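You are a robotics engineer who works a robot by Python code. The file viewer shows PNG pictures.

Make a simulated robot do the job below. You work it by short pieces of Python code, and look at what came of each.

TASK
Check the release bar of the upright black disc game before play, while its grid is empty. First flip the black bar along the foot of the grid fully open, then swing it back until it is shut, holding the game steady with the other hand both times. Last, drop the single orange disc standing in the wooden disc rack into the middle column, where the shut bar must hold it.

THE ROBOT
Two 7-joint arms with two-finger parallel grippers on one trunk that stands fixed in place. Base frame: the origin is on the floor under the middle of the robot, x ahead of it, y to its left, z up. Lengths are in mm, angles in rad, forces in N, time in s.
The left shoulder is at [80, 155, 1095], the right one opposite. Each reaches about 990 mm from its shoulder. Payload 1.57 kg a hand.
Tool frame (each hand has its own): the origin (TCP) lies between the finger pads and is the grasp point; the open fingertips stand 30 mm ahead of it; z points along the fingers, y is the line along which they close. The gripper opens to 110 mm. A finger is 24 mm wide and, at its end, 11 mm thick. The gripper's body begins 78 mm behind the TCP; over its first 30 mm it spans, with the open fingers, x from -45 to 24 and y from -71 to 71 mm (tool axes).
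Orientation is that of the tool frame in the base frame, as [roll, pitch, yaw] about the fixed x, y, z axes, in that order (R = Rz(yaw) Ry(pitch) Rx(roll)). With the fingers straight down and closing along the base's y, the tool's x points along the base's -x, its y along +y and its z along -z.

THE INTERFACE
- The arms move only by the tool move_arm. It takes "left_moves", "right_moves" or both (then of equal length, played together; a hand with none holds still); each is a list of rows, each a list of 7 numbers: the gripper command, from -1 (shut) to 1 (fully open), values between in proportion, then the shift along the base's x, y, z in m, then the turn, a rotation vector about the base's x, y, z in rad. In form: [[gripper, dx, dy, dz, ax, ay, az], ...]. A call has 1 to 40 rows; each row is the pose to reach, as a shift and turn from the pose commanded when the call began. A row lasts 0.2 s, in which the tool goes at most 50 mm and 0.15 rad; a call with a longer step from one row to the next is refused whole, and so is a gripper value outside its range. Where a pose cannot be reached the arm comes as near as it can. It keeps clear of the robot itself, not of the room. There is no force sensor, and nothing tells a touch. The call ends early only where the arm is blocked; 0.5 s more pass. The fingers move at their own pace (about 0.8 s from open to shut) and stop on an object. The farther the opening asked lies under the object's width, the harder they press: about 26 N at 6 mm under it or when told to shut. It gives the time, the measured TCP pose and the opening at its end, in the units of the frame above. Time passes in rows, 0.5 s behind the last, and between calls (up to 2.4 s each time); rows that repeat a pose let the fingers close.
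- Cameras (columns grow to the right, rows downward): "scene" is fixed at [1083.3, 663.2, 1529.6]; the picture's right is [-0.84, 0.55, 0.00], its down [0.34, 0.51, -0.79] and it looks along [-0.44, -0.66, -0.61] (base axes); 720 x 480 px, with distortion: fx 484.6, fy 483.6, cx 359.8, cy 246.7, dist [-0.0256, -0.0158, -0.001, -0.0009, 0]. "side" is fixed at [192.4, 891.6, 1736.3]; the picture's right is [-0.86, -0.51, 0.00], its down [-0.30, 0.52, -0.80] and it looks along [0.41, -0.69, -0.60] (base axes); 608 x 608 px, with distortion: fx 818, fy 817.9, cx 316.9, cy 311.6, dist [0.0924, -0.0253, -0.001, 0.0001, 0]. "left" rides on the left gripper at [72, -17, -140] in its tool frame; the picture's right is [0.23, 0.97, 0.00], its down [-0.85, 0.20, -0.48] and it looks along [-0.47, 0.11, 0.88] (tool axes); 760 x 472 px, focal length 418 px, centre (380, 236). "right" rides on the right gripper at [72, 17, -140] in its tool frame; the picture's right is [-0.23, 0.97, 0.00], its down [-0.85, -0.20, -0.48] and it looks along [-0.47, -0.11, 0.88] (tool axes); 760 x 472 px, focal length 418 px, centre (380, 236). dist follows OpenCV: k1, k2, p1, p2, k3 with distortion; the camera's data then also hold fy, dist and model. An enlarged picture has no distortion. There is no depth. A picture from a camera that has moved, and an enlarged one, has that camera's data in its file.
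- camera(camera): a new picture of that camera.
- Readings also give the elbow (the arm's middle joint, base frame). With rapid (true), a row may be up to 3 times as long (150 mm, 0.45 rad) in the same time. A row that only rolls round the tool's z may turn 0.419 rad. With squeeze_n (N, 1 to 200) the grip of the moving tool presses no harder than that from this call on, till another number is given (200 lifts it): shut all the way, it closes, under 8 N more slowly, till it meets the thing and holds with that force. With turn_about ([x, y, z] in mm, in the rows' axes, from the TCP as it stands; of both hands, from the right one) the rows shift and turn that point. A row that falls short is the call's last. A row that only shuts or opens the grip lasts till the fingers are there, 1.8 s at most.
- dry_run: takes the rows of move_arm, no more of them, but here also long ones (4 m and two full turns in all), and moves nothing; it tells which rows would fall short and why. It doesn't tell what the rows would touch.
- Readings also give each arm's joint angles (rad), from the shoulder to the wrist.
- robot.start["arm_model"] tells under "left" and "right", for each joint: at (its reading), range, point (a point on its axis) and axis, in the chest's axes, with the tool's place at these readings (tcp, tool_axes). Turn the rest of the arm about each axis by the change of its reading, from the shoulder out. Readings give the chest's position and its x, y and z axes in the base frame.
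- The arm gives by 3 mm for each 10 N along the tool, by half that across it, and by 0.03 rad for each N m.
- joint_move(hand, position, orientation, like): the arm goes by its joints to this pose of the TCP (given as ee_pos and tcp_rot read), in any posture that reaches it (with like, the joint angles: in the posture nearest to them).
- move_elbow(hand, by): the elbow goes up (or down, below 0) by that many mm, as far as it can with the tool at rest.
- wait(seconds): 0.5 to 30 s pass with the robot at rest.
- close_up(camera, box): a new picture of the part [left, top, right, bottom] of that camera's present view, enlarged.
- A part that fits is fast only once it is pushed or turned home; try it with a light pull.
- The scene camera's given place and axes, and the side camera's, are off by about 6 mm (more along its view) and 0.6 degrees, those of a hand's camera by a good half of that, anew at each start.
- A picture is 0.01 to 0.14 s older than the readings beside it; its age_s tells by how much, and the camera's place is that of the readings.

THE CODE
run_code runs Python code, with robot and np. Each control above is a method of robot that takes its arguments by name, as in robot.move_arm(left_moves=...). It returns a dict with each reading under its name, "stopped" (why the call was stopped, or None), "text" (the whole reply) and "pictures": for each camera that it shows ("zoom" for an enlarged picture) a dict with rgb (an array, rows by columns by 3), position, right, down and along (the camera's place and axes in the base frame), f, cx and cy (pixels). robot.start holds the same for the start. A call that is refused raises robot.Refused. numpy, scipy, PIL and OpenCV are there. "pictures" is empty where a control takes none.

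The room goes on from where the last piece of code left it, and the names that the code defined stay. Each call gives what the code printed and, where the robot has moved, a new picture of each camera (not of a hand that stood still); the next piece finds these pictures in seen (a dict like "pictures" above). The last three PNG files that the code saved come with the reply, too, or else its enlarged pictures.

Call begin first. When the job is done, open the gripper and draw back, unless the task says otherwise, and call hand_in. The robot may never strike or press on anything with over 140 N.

Request:
begin()

```text
The code runs in /workdir/runs/start0.
time: 0.0
left_ee_pos: [469.7, 204.4, 1296.4]
left_tcp_rot: [-3.141, -0.004, -3.141]
left_finger_gap: 109.9
left_joint angles: [-0.084, 0.009, -0.026, 1.51, -0.161, 1.63, 0.049]
left_elbow: [125.1, 214.6, 1482.9]
right_ee_pos: [548.0, -132.4, 1249.6]
right_tcp_rot: [3.14, -0.002, -3.141]
right_finger_gap: 110.0
right_joint angles: [-0.185, 0.22, -0.002, 1.417, -0.157, 1.532, 0.19]
right_elbow: [199.6, -192.3, 1467.9]
chest position: [83.5, -0.9, 1094.5]
chest axes: [[1.0, -0.0002, -0.0026], [0.0002, 1.0, -0.0002], [0.0026, 0.0002, 1.0]]
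at 0 s; pictures: scene, right, left, side
```

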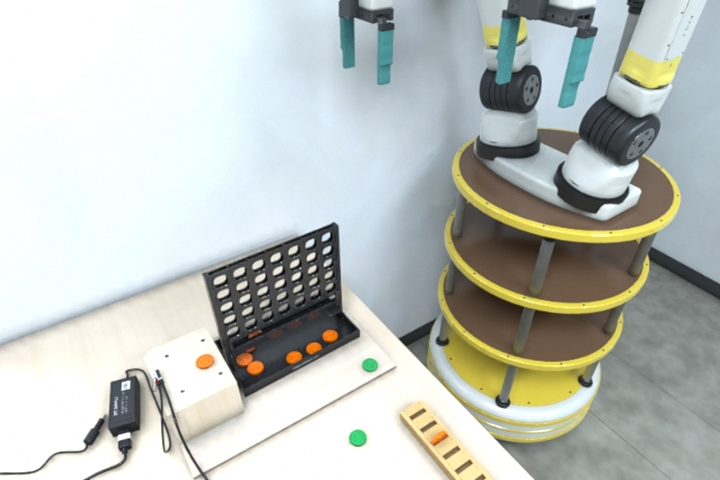

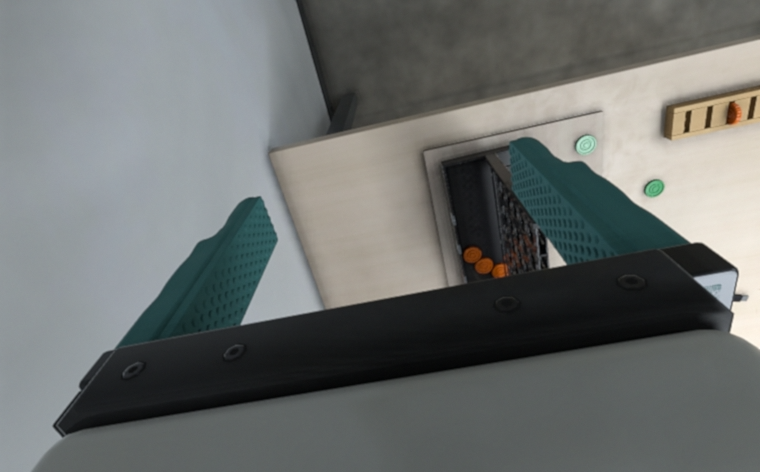

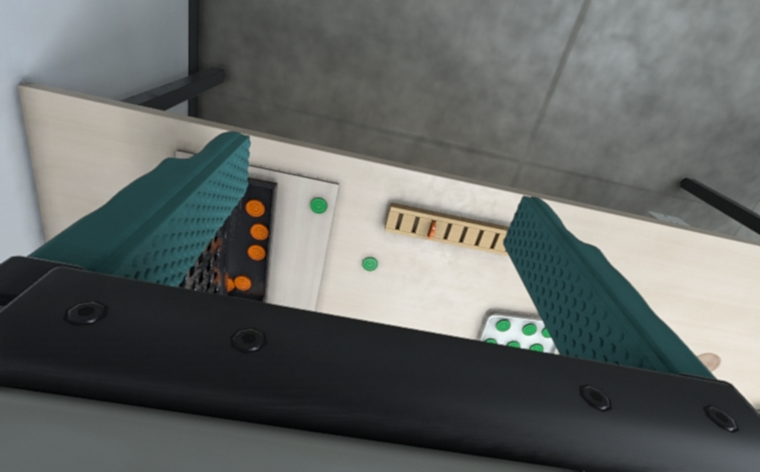

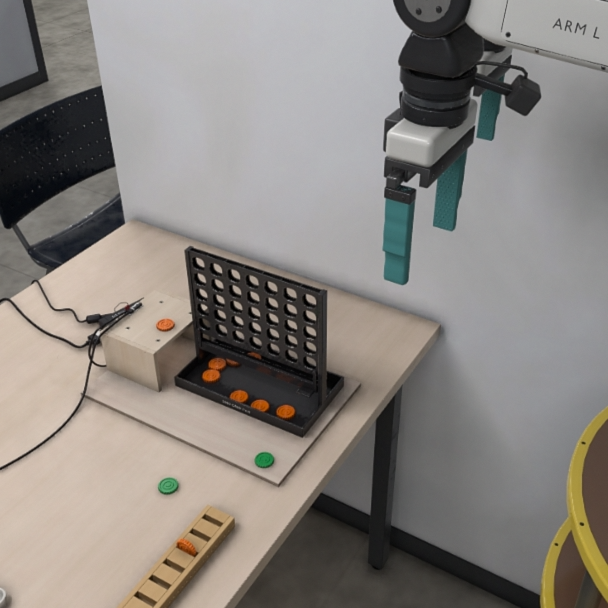

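```python
print(robot.start.keys())
for k,v in robot.start['pictures'].items():
    print(k,{a:b for a,b in v.items() if a!='rgb'})
print(robot.start['arm_model'])
a=robot.close_up(camera='scene',box=[190,210,390,410])
b=robot.close_up(camera='side',box=[160,235,370,445])
print(a['text'])
```

```text
dict_keys(['stopped', 'text', 'time', 'left_ee_pos', 'left_tcp_rot', 'left_finger_gap', 'left_joint angles', 'left_elbow', 'right_ee_pos', 'right_tcp_rot', 'right_finger_gap', 'right_joint angles', 'right_elbow', 'chest position', 'chest axes', 'pictures', 'arm_model'])
scene {'position': array([1083.3,  663.2, 1529.6]), 'right': array([-0.8355,  0.5495,  0.    ]), 'down': array([ 0.3355,  0.5101, -0.792 ]), 'along': array([-0.4352, -0.6617, -0.6105]), 'f': 484.6, 'cx': 359.8, 'cy': 246.7, 'fy': 483.6, 'dist': array([-0.0256, -0.0158, -0.001 , -0.0009,  0.    ]), 'model': 'radial', 'age_s': 0.04}
right {'position': array([ 477. , -115.7, 1389.3]), 'right': array([ 2.273e-01,  9.738e-01, -6.000e-04]), 'down': array([ 0.8556, -0.1994,  0.4778]), 'along': array([ 0.4651, -0.109 , -0.8785]), 'f': 418.3, 'cx': 380.0, 'cy': 236.0, 'age_s': 0.035}
left {'position': array([ 399.2,  188.6, 1437.1]), 'right': array([-0.2259,  0.9741, -0.    ]), 'down': array([0.8553, 0.1983, 0.4789]), 'along': array([ 0.4665,  0.1081, -0.8779]), 'f': 418.3, 'cx': 380.0, 'cy': 236.0, 'age_s': 0.038}
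side {'position': array([ 192.4,  891.6, 1736.3]), 'right': array([-0.8622, -0.5067,  0.    ]), 'down': array([-0.3036,  0.5167, -0.8006]), 'along': array([ 0.4056, -0.6902, -0.5993]), 'f': 818.0, 'cx': 316.9, 'cy': 311.6, 'fy': 817.9, 'dist': array([ 0.0924, -0.0253, -0.001 ,  0.0001,  0.    ]), 'model': 'radial', 'age_s': 0.025}
{'left': {'at': [-0.08325, 0.0089, -0.02531, 1.50971, -0.15987, 1.62979, 0.04887], 'range': [[-2.25147, 2.25147], [-1.46608, 2.05949], [-2.56563, 2.56563], [0.03491, 2.56563], [-2.86234, 2.86234], [-2.00713, 2.00713], [-3.00197, 3.00197]], 'point': [[-2.5, 130.9, -147.7], [-2.9, 154.8, 0.4], [-2.2, 173.5, 116.5], [38.0, 214.7, 387.7], [146.9, 215.5, 432.7], [382.6, 203.9, 447.7], [382.9, 203.9, 377.7]], 'axis': [[-0.0026, 0.1591, 0.9872], [0.0837, 0.9838, -0.1584], [-0.0063, -0.1584, -0.9873], [0.0584, 0.9856, -0.1585], [-0.9968, 0.0489, -0.0632], [0.049, 0.9988, 0.0004], [-0.0043, -0.0002, 1.0]], 'slides': [False, False, False, False, False, False, False], 'tcp': [383.7, 204.0, 204.7], 'tool_axes': [[-1.0, 0.0002, -0.0043], [0.0002, 1.0, 0.0002], [0.0043, 0.0002, -1.0]]}, 'right': {'at': [-0.18413, 0.21974, -0.00227, 1.41686, -0.15725, 1.53275, 0.19024], 'range': [[-2.25147, 2.25147], [-1.46608, 2.05949], [-2.56563, 2.56563], [0.03491, 2.56563], [-2.86234, 2.86234], [-2.00713, 2.00713], [-3.00197, 3.00197]], 'point': [[-2.5, -131.3, -147.8], [-2.9, -155.2, 0.3], [22.0, -168.8, 114.5], [117.2, -192.7, 373.8], [228.8, -177.3, 408.1], [460.9, -132.7, 400.1], [461.2, -132.7, 330.1]], 'axis': [[0.0026, 0.1595, -0.9872], [-0.1835, 0.9705, 0.1563], [0.2118, -0.1162, 0.9704], [-0.1814, 0.971, 0.1559], [0.9814, 0.1888, -0.0336], [-0.1889, 0.982, -0.0007], [0.0044, 0.0001, -1.0]], 'slides': [False, False, False, False, False, False, False], 'tcp': [462.0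, -132.7, 157.1], 'tool_axes': [[-1.0, 0.0003, -0.0044], [0.0003, 1.0, 0.0001], [0.0044, 0.0001, -1.0]]}}
2.39 times; it has an f, cx and cy of its own
at 0 s; pictures: 002_zoom.png, 003_zoom.png
```

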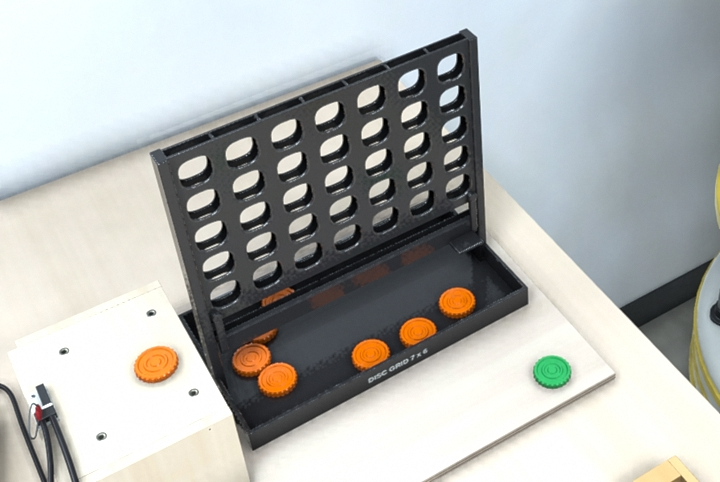

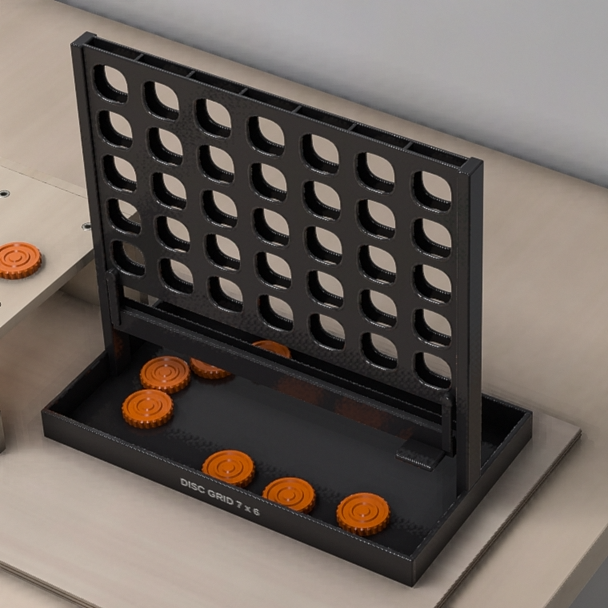

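```python
a=robot.close_up(camera='scene',box=[290,280,370,350])
b=robot.close_up(camera='side',box=[270,345,350,425])
c=robot.close_up(camera='side',box=[175,315,255,395])
```

```text
at 0 s; pictures: 004_zoom.png, 005_zoom.png, 006_zoom.png
```

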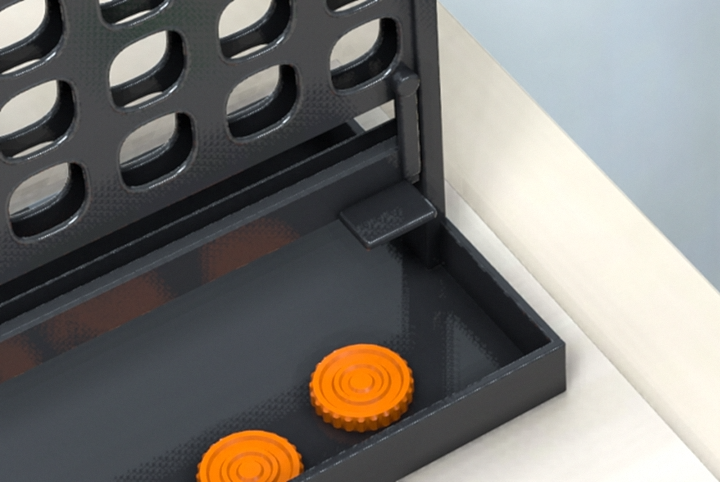

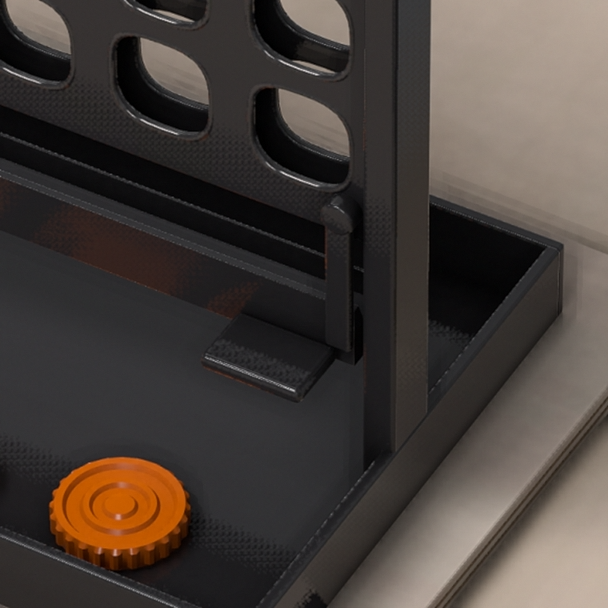

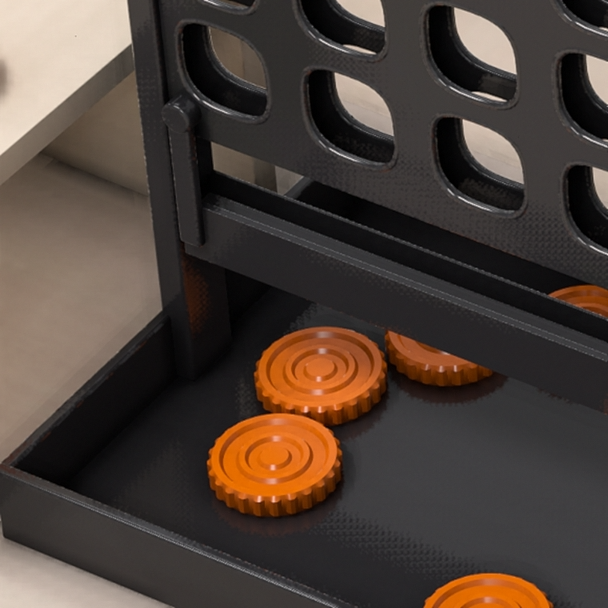

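```python
import cv2
from PIL import Image
from scipy.spatial.transform import Rotation as Rot
np.set_printoptions(precision=1,suppress=True,linewidth=150)
def ray(p,uv):
    u,v=uv
    fx=p['f']; fy=p.get('fy',fx)
    if 'dist' in p and p['dist'] is not None and np.any(p['dist']):
        K=np.array([[fx,0,p['cx']],[0,fy,p['cy']],[0,0,1.]])
        x,y=cv2.undistortPoints(np.array([[[u,v]]],float),K,np.array(p['dist'],float))[0,0]
    else:
        x,y=(u-p['cx'])/fx,(v-p['cy'])/fy
    d=np.array(p['along'])+x*np.array(p['right'])+y*np.array(p['down'])
    return np.array(p['position'],float),d/np.linalg.norm(d)
def proj(p,X):
    X=np.atleast_2d(np.array(X,float))-p['position']
    z=X@p['along'];x=X@p['right']/z;y=X@p['down']/z
    fx=p['f']; fy=p.get('fy',fx)
    if 'dist' in p and p['dist'] is not None and np.any(p['dist']):
        k1,k2,p1,p2,k3=p['dist'];r2=x*x+y*y
        s=1+k1*r2+k2*r2**2+k3*r2**3
        x,y=x*s+2*p1*x*y+p2*(r2+2*x*x),y*s+p1*(r2+2*y*y)+2*p2*x*y
    return np.c_[x*fx+p['cx'],y*fy+p['cy']]
def tri(*obs):
    A=np.zeros((3,3));b=np.zeros(3);rs=[]
    for p,uv in obs:
        o,d=ray(p,uv);M=np.eye(3)-np.outer(d,d);A+=M;b+=M@o;rs.append((o,M))
    X=np.linalg.solve(A,b)
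    return X,[round(float(np.linalg.norm(M@(X-o))),1) for o,M in rs]
def onz(p,uv,z):
    o,d=ray(p,uv);return o+d*(z-o[2])/d[2]
def onplane(p,uv,P,n):
    o,d=ray(p,uv);return o+d*((np.array(P)-o)@n)/(d@n)
def zoom(cam,box):
    return robot.close_up(camera=cam,box=box)['pictures']['zoom']
S1=zoom('scene',[190,210,390,410]);D1=zoom('side',[160,235,370,445])
S2=a['pictures']['zoom'];D2=b['pictures']['zoom'];D3=c['pictures']['zoom']
print({k:v for k,v in S1.items() if k!='rgb'})
pts={'top near front':((476,38),(470,172)),'top far front':((157,166),(72,43)),'tray near front top':((527,288),(414,561)),'tray far front top':((250,432),(42,410)),'orange on box':((156,361),(17,259)),'o1':((456,301),(363,511)),'o2':((417,331),(289,494)),'o3':((371,353),(228,467)),'o4':((278,378),(148,407))}
for k,(s,d) in pts.items(): print(k,*tri((S1,s),(D1,d)))
pts={'pivot':((405,80),(338,213)),'tab outer far':((368,243),(203,356)),'tab outer near':((436,211),(300,396)),'tab inner far':((339,212),(241,314)),'tab inner near':((404,181),(334,350)),'o1':((361,381),(119,505))}
for k,(s,d) in pts.items(): print(k,*tri((S2,s),(D2,d)))
P=robot.start['pictures']
print('green1',*tri((P['scene'],(370,365)),(P['side'],(264,459)),(P['left'],(318,205)),(P['right'],(586,145))))
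print('green2',*tri((P['scene'],(358,437)),(P['side'],(168,485)),(P['left'],(370,264)),(P['right'],(654,188))))
print('disc',*tri((P['scene'],(439,437)),(P['side'],(186,546)),(P['left'],(433,229)),(P['right'],(734,112))))
```

```text
{'position': array([1083.3,  663.2, 1529.6]), 'right': array([-0.8,  0.5,  0. ]), 'down': array([ 0.3,  0.5, -0.8]), 'along': array([-0.4, -0.7, -0.6]), 'f': 1158.3, 'cx': 527.8, 'cy': 87.9, 'age_s': 0.04}
top near front [ 703.1    7.7 1000.8] [3.6, 3.6]
top far front [966.1  11.4 997.3] [5.0, 5.0]
tray near front top [699.9  76.2 772.2] [4.2, 4.2]
tray far front top [961.7  83.2 773.7] [5.1, 5.1]
orange on box [1007.    38.2  842.6] [4.8, 4.8]
o1 [754.2  44.7 759.1] [4.1, 4.1]
o2 [799.5  55.5 759.5] [4.4, 4.4]
o3 [843.7  55.4 760.2] [4.7, 4.7]
o4 [919.2  34.2 757.9] [5.1, 5.1]
pivot [715.   12.7 839.8] [3.4, 3.4]
tab outer far [740.2  29.8 799. ] [3.9, 3.9]
tab outer near [715.4  29.2 798.3] [3.8, 3.8]
tab inner far [740.6  12.9 798.2] [3.9, 3.9]
tab inner near [716.7  12.3 797.9] [3.8, 3.8]
o1 [753.6  45.4 759.8] [4.0, 4.0]
green1 [726.8 151.6 755.6] [5.7, 4.2, 2.0, 2.2]
green2 [830.7 266.7 747.6] [5.2, 4.7, 1.8, 3.1]
disc [721.3 356.8 770.8] [3.1, 5.5, 4.8, 2.9]
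at 0 s; pictures: 007_zoom.png, 008_zoom.png
```

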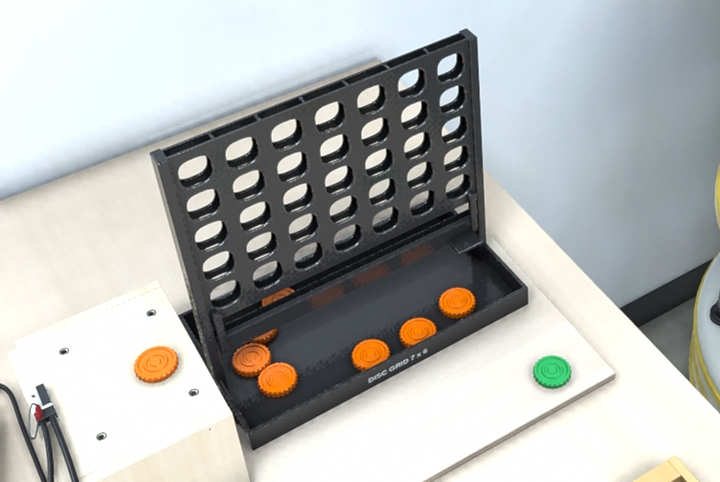

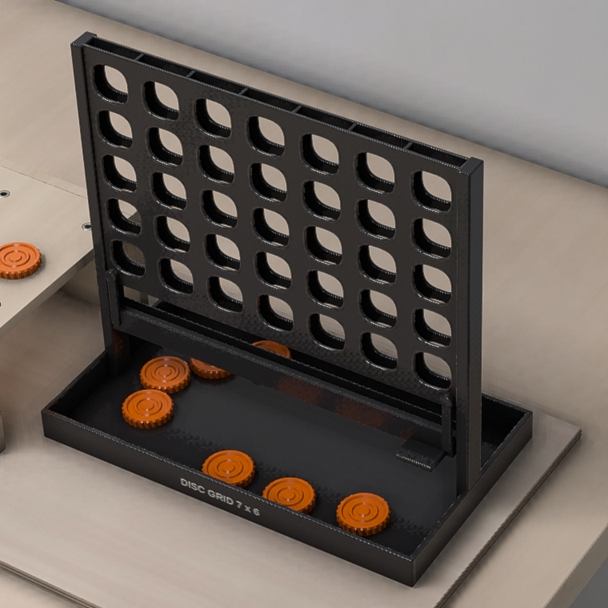

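```python
print('table corner',*tri((P['side'],(441,326)),(P['left'],(20,85)),(P['right'],(270,150))))
print('board corner',*tri((P['scene'],(396,365)),(P['side'],(279,483)),(P['left'],(339,184)),(P['right'],(602,112))))
for uv in [(760,243),(500,188),(250,135)]: print('edge',onz(P['left'],uv,745))
print('edge',onz(P['side'],(235,606),745))
print('wall',onz(P['side'],(135,222),745))
for uv in [(390,205),(386,231)]: print('rack',onz(P['left'],uv,765))
AM=robot.start['arm_model']
CH=np.array(robot.start['chest position']);CA=np.array(robot.start['chest axes'])
def fk(hand,q):
    m=AM[hand];R=np.eye(3);t=np.zeros(3);pts=[]
    for i in range(7):
        p=np.array(m['point'][i]);ax=np.array(m['axis'][i]);ax=ax/np.linalg.norm(ax)
        pts.append(R@p+t)
        Ri=Rot.from_rotvec(ax*(q[i]-m['at'][i])).as_matrix()
        t=R@(p-Ri@p)+t;R=R@Ri
    tcp=R@np.array(m['tcp'])+t;T=R@np.array(m['tool_axes']).T
    W=lambda v:CH+CA.T@v
    return W(tcp),CA.T@T,np.array([W(p) for p in pts])
print(fk('left',robot.start['left_joint angles']))
print(fk('right',robot.start['right_joint angles']))
z1=zoom('side',[110,490,250,608]);z2=zoom('scene',[390,390,500,480]);z3=zoom('left',[370,180,520,280])
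```

```text
table corner [ 627.2 -329.3  751.4] [2.7, 4.3, 1.9]
board corner [681.6 178.5 750.9] [4.8, 4.4, 2.7, 3.7]
edge [618.5 981.3 745. ]
edge [624.4 459.2 745. ]
edge [629.2  19.7 745. ]
edge [621.6 380.4 745. ]
wall [1410.5 -336.4  745. ]
rack [691.8 274.5 765. ]
rack [743.8 279.6 765. ]
(array([ 467.7,  203.3, 1298. ]), array([[-1.,  0.,  0.],
       [ 0.,  1.,  0.],
       [-0.,  0., -1.]]), array([[  80.6,  130. ,  946.8],
       [  80.6,  153.9, 1094.9],
       [  81.6,  172.6, 1211. ],
       [ 122.6,  213.9, 1482.1],
       [ 231.6,  214.6, 1526.7],
       [ 467.4,  203. , 1541. ],
       [ 467.4,  203. , 1471. ]]))
(array([ 546. , -133. , 1250.3]), array([[-1., -0.,  0.],
       [-0.,  1.,  0.],
       [-0.,  0., -1.]]), array([[  80.6, -132.2,  946.7],
       [  80.6, -156.1, 1094.8],
       [ 105.8, -169.7, 1209. ],
       [ 201.7, -193.4, 1468. ],
       [ 313.4, -177.9, 1502. ],
       [ 545.4, -133.1, 1493.3],
       [ 545.6, -133.1, 1423.3]]))
at 0 s; pictures: 009_zoom.png, 010_zoom.png, 011_zoom.png
```

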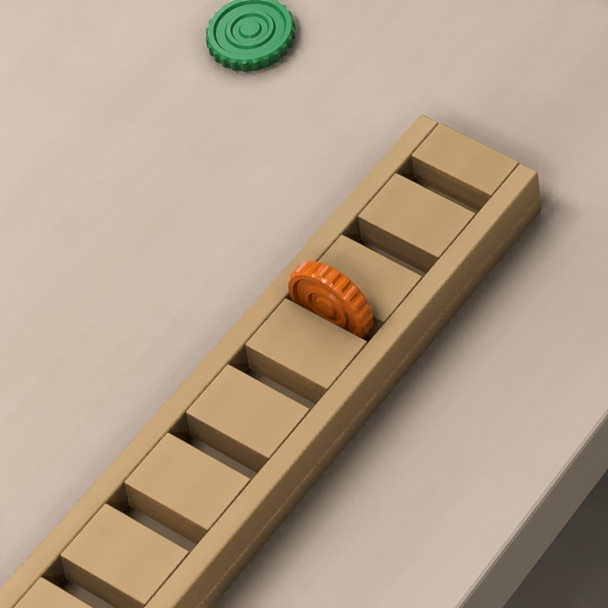

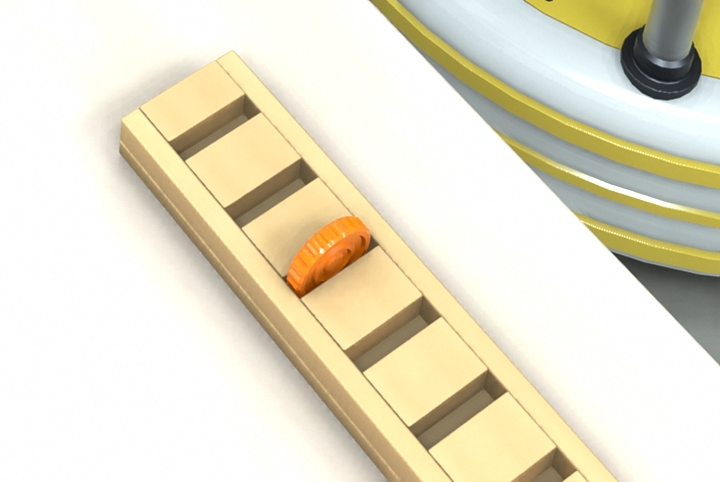

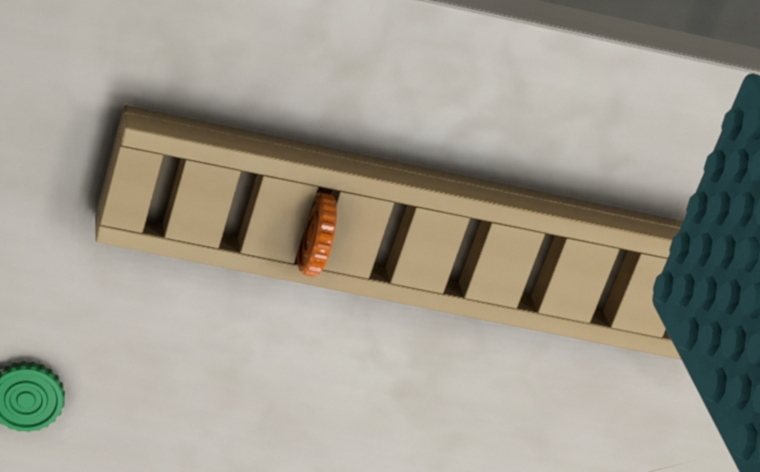

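```python
ST={k:robot.start[k] for k in robot.start if k not in('pictures','text','arm_model')}
def upd(r):
    for k in r:
        if k not in('pictures','text'): ST[k]=r[k]
    return r
def meas(h): return np.array(ST[h+'_ee_pos'],float),Rot.from_euler('xyz',ST[h+'_tcp_rot']).as_matrix()
CMD={h:meas(h) for h in('left','right')}
GR={'left':1.,'right':1.}
def g_of(mm): return float(np.clip(mm/55.-1,-1,1))
def frame(z,y):
    z=np.array(z,float);z/=np.linalg.norm(z);y=np.array(y,float);y-=z*(y@z);y/=np.linalg.norm(y)
    return np.c_[np.cross(y,z),y,z]
def mkrows(h,wps,step=40.,astep=0.12,base=None):
    p0,R0=base or CMD[h];p,R=p0,R0;rows=[];g=GR[h]
    for w in wps:
        p1=p if w[0] is None else np.array(w[0],float);R1=R if w[1] is None else w[1]
        if len(w)>2 and w[2] is not None: g=w[2]
        rv=Rot.from_matrix(R1@R.T).as_rotvec()
        n=max(1,int(np.ceil(max(np.linalg.norm(p1-p)/step,np.linalg.norm(rv)/astep)-1e-6)))
        for i in range(1,n+1):
            pi=p+(p1-p)*i/n;Ri=Rot.from_rotvec(rv*i/n).as_matrix()@R
            rows.append([float(g)]+list(map(float,(pi-p0)/1000))+list(map(float,Rot.from_matrix(Ri@R0.T).as_rotvec())))
        p,R=p1,R1
    return rows,p,R,g
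def dry(h,wps,**k):
    rows,*_=mkrows(h,wps,**k);r=robot.dry_run(**{h+'_moves':rows});print(len(rows),r['text']);return r
def go(h,wps,step=40.,astep=0.12,quiet=False,**kw):
    rows,p,R,g=mkrows(h,wps,step,astep)
    r=upd(robot.move_arm(**{h+'_moves':rows},**kw))
    GR[h]=g
    if r['stopped']:
        print('STOPPED',r['text']);CMD[h]=meas(h)
    else: CMD[h]=(p,R)
    pm,Rm=meas(h)
    if not quiet: print(h,'t',r['time'],'pos',pm,'err',pm-p,'aerr(deg)',np.degrees(Rot.from_matrix(Rm@R.T).as_rotvec()),'gap',r[h+'_finger_gap'],'q',r[h+'_joint angles'],'elb',r[h+'_elbow'])
    return r
def RL(a,yaw=0):
    a=np.radians(a);return Rot.from_euler('z',yaw,degrees=True).as_matrix()@frame([0,-np.cos(a),-np.sin(a)],[-1,0,0])
dry('left',[([620,220,1100],RL(70,-45)),([740,140,910],RL(35))])
dry('left',[([620,220,1100],RL(70,-45)),([740,140,910],RL(35)),([728,40,820],RL(35)),([728,60,880],RL(10))])
```

```text
17 every row is in reach
25 every row is in reach
at 0 s; pictures: scene, side
```

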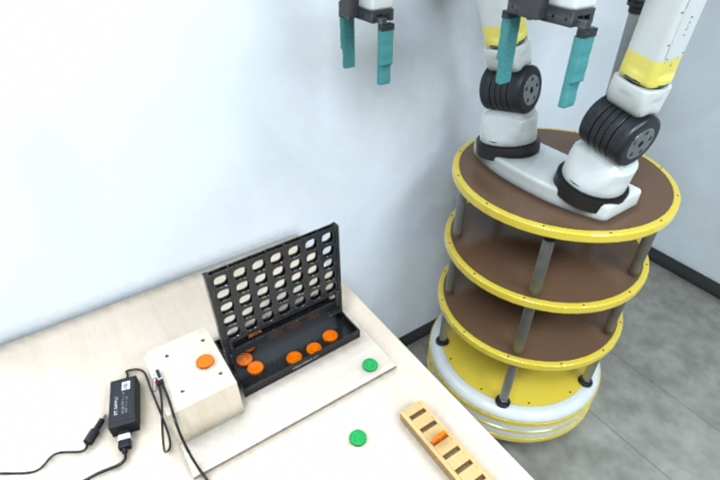

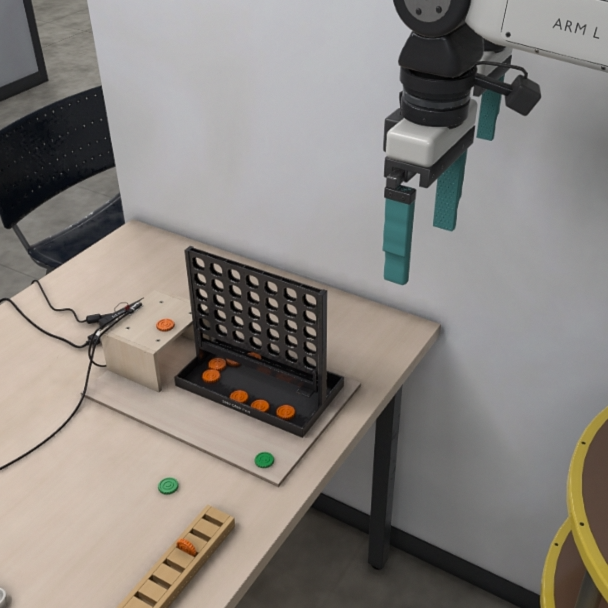

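```python
r=go('left',[([620,220,1100],RL(70,-45)),([740,140,910],RL(35))])
```

```text
left t 4.7 pos [740.4 140.4 911. ] err [0.4 0.4 1. ] aerr(deg) [ 0.1 -0.1 -0.1] gap 109.9 q [0.279, 1.107, 0.002, 1.026, 0.782, 1.363, 0.977] elb [434.6, 277.0, 1218.9]
at 5 s; pictures: scene, left, side
```

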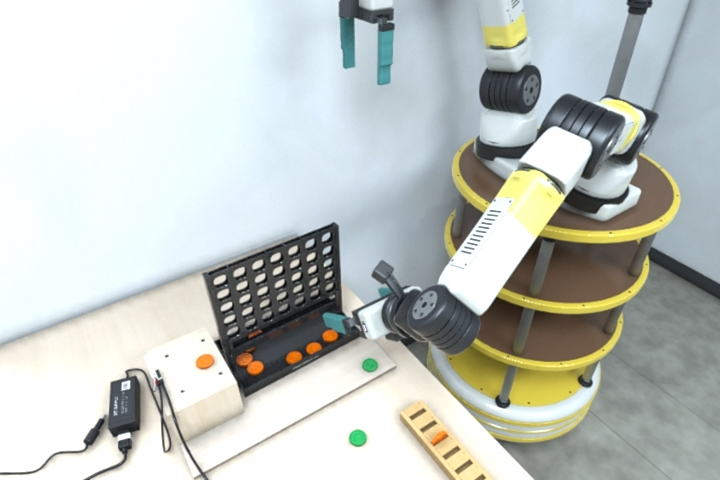

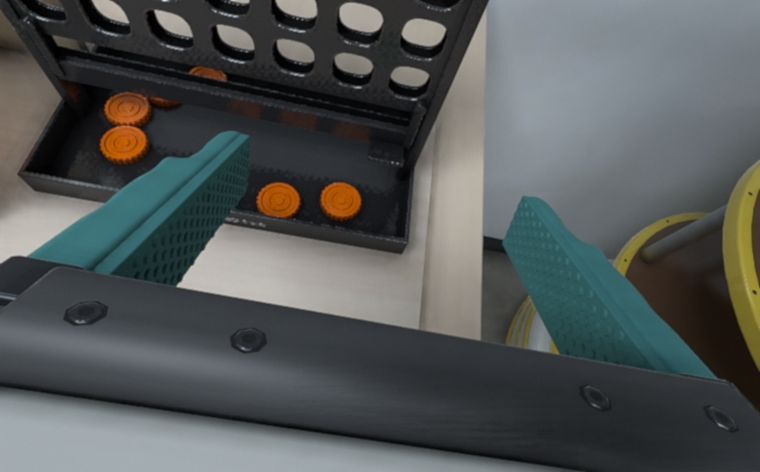

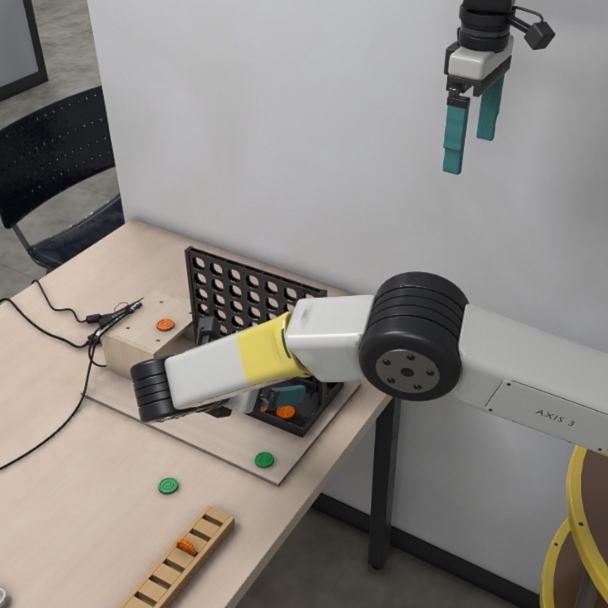

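```python
def show(p,name,gamma=0.55):
    im=(255*(p['rgb']/255.)**gamma).astype(np.uint8);Image.fromarray(im).save(name+'.png')
LA=seen['left']
LA1=zoom('left',[330,90,460,175]);LA2=zoom('left',[0,0,160,110])
show(LA1,'a');show(LA2,'b')
```

```text
at 5 s; pictures: a.png, b.png
```

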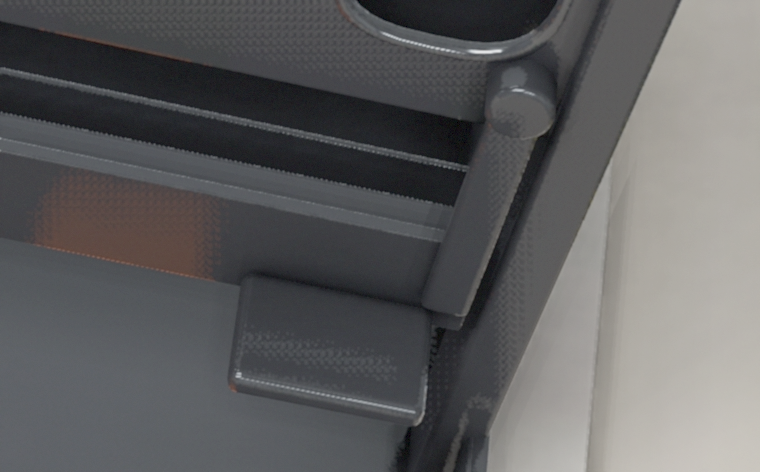

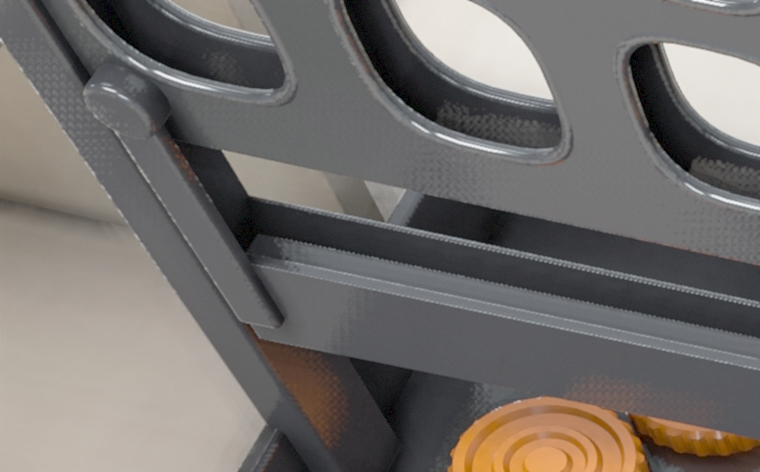

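```python
def RR(a,yaw=0):
    a=np.radians(a);return Rot.from_euler('z',yaw,degrees=True).as_matrix()@frame([np.cos(a),0,-np.sin(a)],[0,1,0])
go('left',[([760,200,930],RL(35))])
LB=robot.camera(camera='left')['pictures']['left']
LB1=zoom('left',[330,60,490,160]);show(LB1,'b')
dry('right',[([600,-100,1080],RR(75)),([630,-40,920],RR(65,10))])
```

```text
left t 5.5 pos [759.9 200.8 931.3] err [-0.1  0.8  1.3] aerr(deg) [ 0.2  0.1 -0.1] gap 109.9 q [0.342, 1.203, -0.014, 0.728, 0.75, 1.555, 1.07] elb [439.7, 297.6, 1181.5]
10 every row is in reach
at 6 s; pictures: scene, left, side, b.png
```

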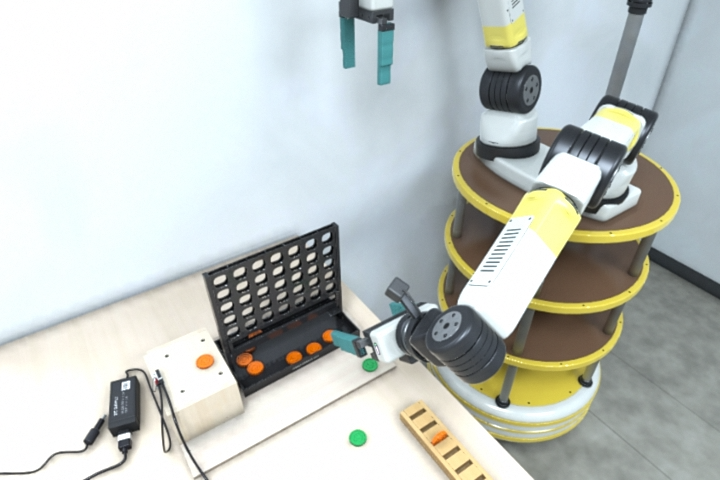

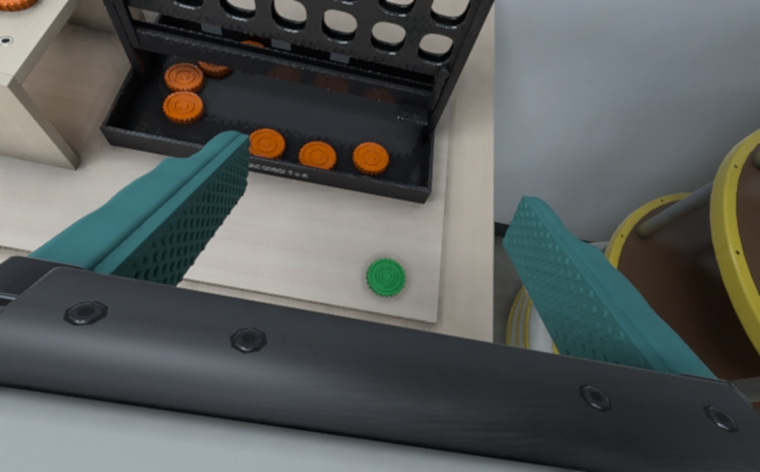

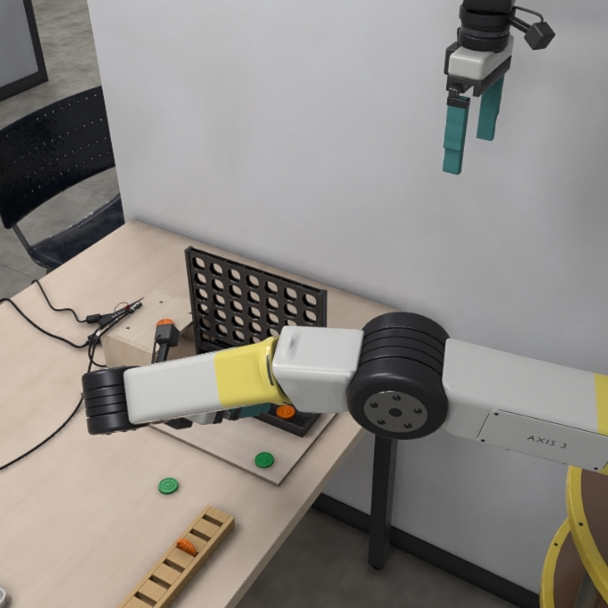

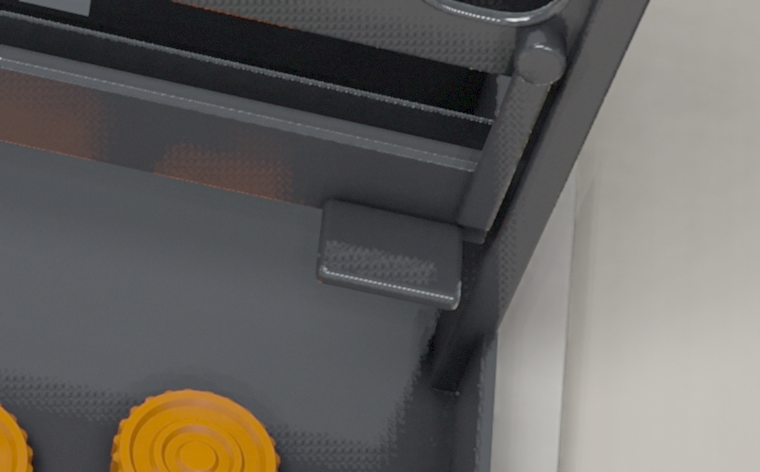

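```python
go('right',[([600,-100,1080],RR(75)),([630,-70,920],RR(62,20))])
RA=robot.camera(camera='right')['pictures']['right']
uv=proj(RA,[720,10,810])[0];print(uv)
RA1=zoom('right',[int(uv[0]-100),int(max(0,uv[1]-70)),int(uv[0]+100),int(max(0,uv[1]-70)+124)]);show(RA1,'a')
```

```text
right t 8.5 pos [630.3 -69.5 919.5] err [ 0.3  0.5 -0.5] aerr(deg) [-0.  -0.  -0.3] gap 110.0 q [-0.134, 0.541, -0.021, 2.082, -0.417, 0.061, 0.148] elb [310.9, -173.9, 1410.1]
[454.1 178. ]
at 9 s; pictures: scene, right, side, a.png
```

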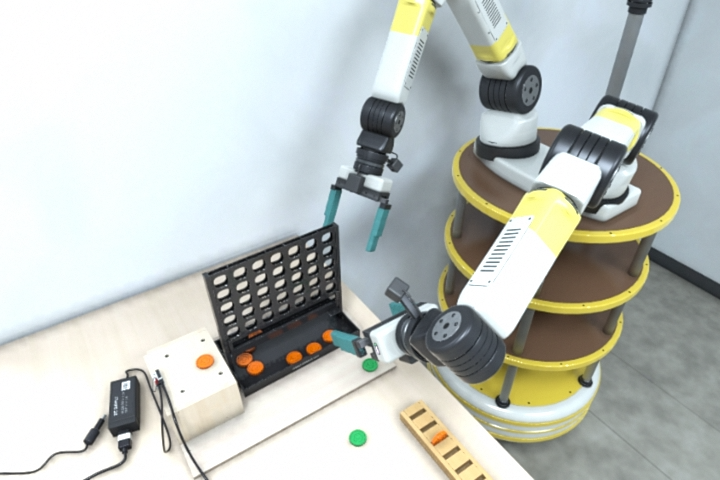

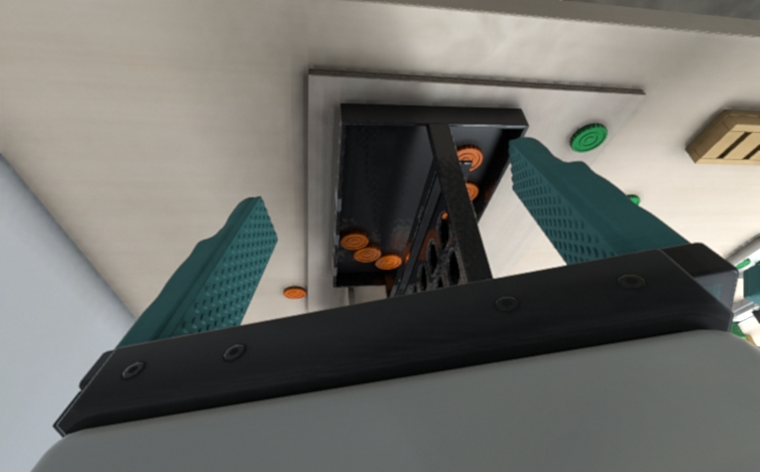

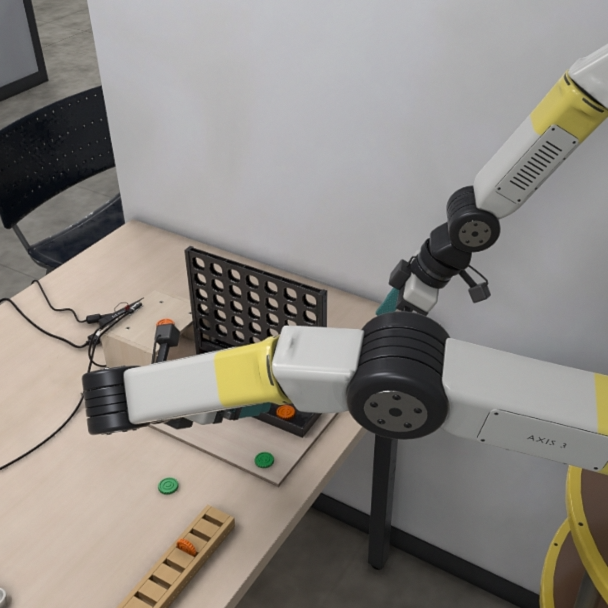

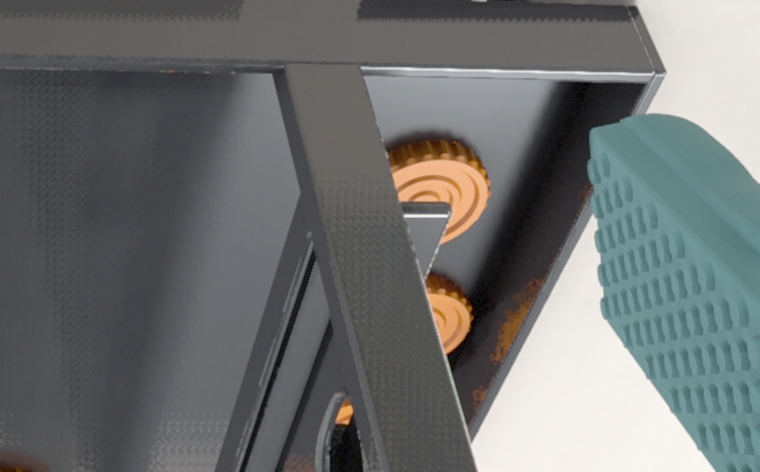

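```python
go('right',[([635,25,900],RR(55,-10))])
RB=robot.camera(camera='right')['pictures']['right']
uv=proj(RB,[720,10,815])[0];print(uv)
RB1=zoom('right',[int(uv[0]-100),int(max(0,uv[1]-70)),int(uv[0]+100),int(max(0,uv[1]-70)+124)]);show(RB1,'a')
```

```text
right t 10.0 pos [634.9  24.5 901.3] err [-0.1 -0.5  1.3] aerr(deg) [ 0.  -0.1 -0.2] gap 110.0 q [-1.026, 0.859, -0.742, 2.019, 0.093, 0.009, 0.639] elb [266.6, 62.6, 1367.0]
[388.8 173.8]
at 10 s; pictures: scene, right, side, a.png
```

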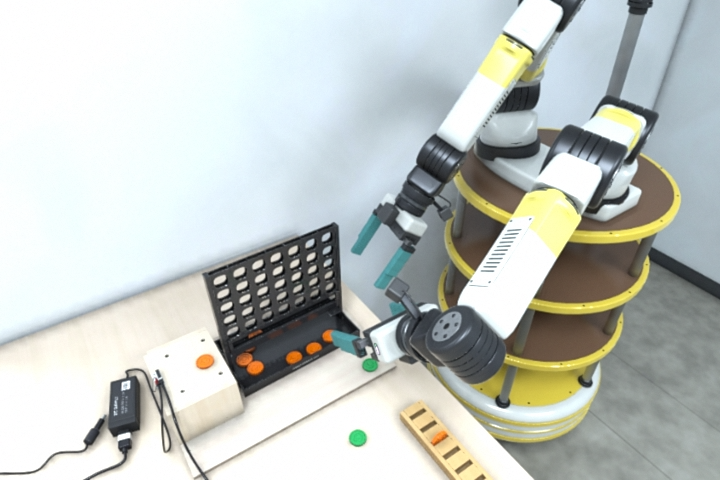

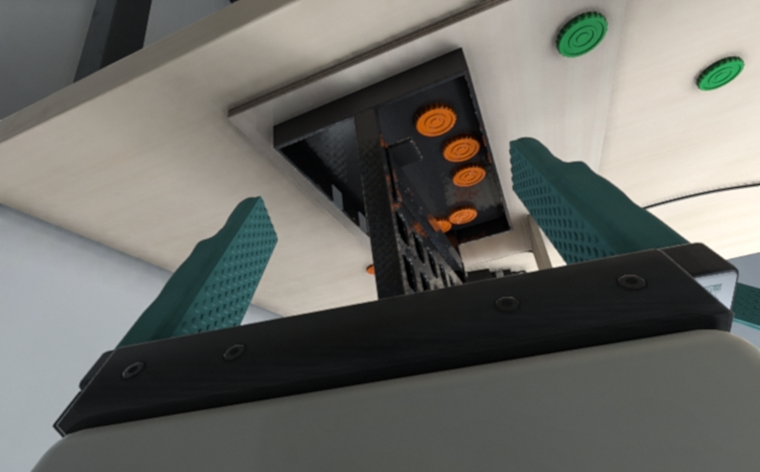

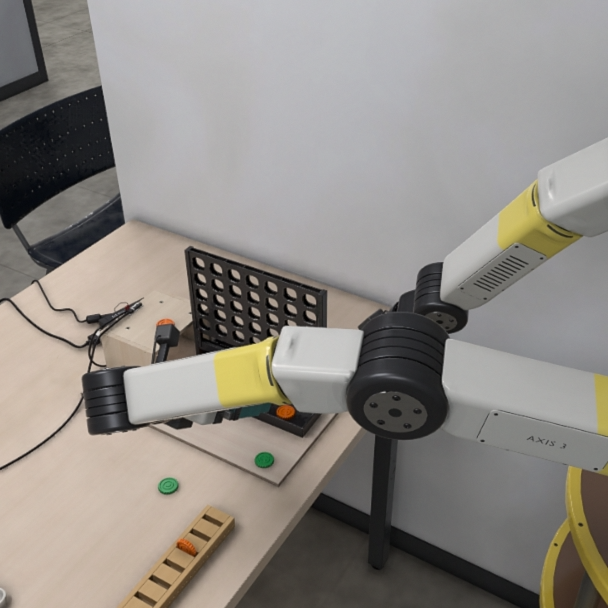

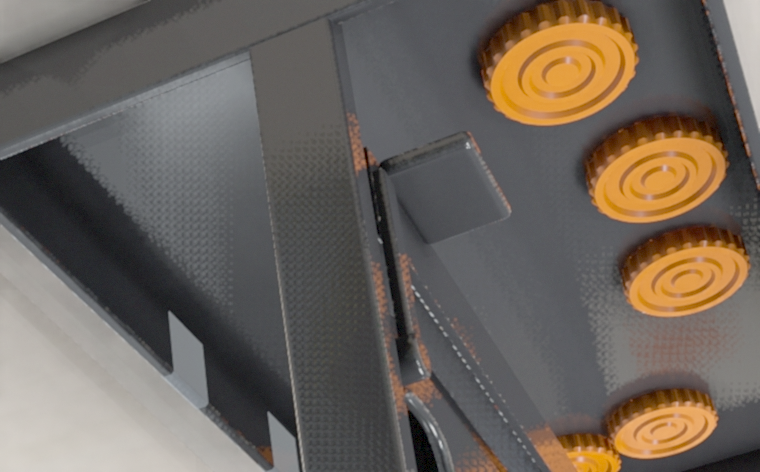

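```python
go('right',[([630,-50,940],RR(65,10)),([620,-30,1090],RR(85)),([780,0,1090],RR(90))])
RC=robot.camera(camera='right')['pictures']['right']
RC1=zoom('right',[280,0,520,149]);show(RC1,'a')
RC2=zoom('right',[280,130,520,279]);show(RC2,'b')
```

```text
right t 13.1 pos [ 774.4   -0.5 1090.2] err [-5.6 -0.5  0.2] aerr(deg) [-0.1 -0.3 -0. ] gap 110.0 q [-0.284, 1.204, -0.168, 0.161, -0.002, 1.808, 0.218] elb [443.2, -74.3, 1213.2]
at 13 s; pictures: scene, right, side, a.png, b.png
```

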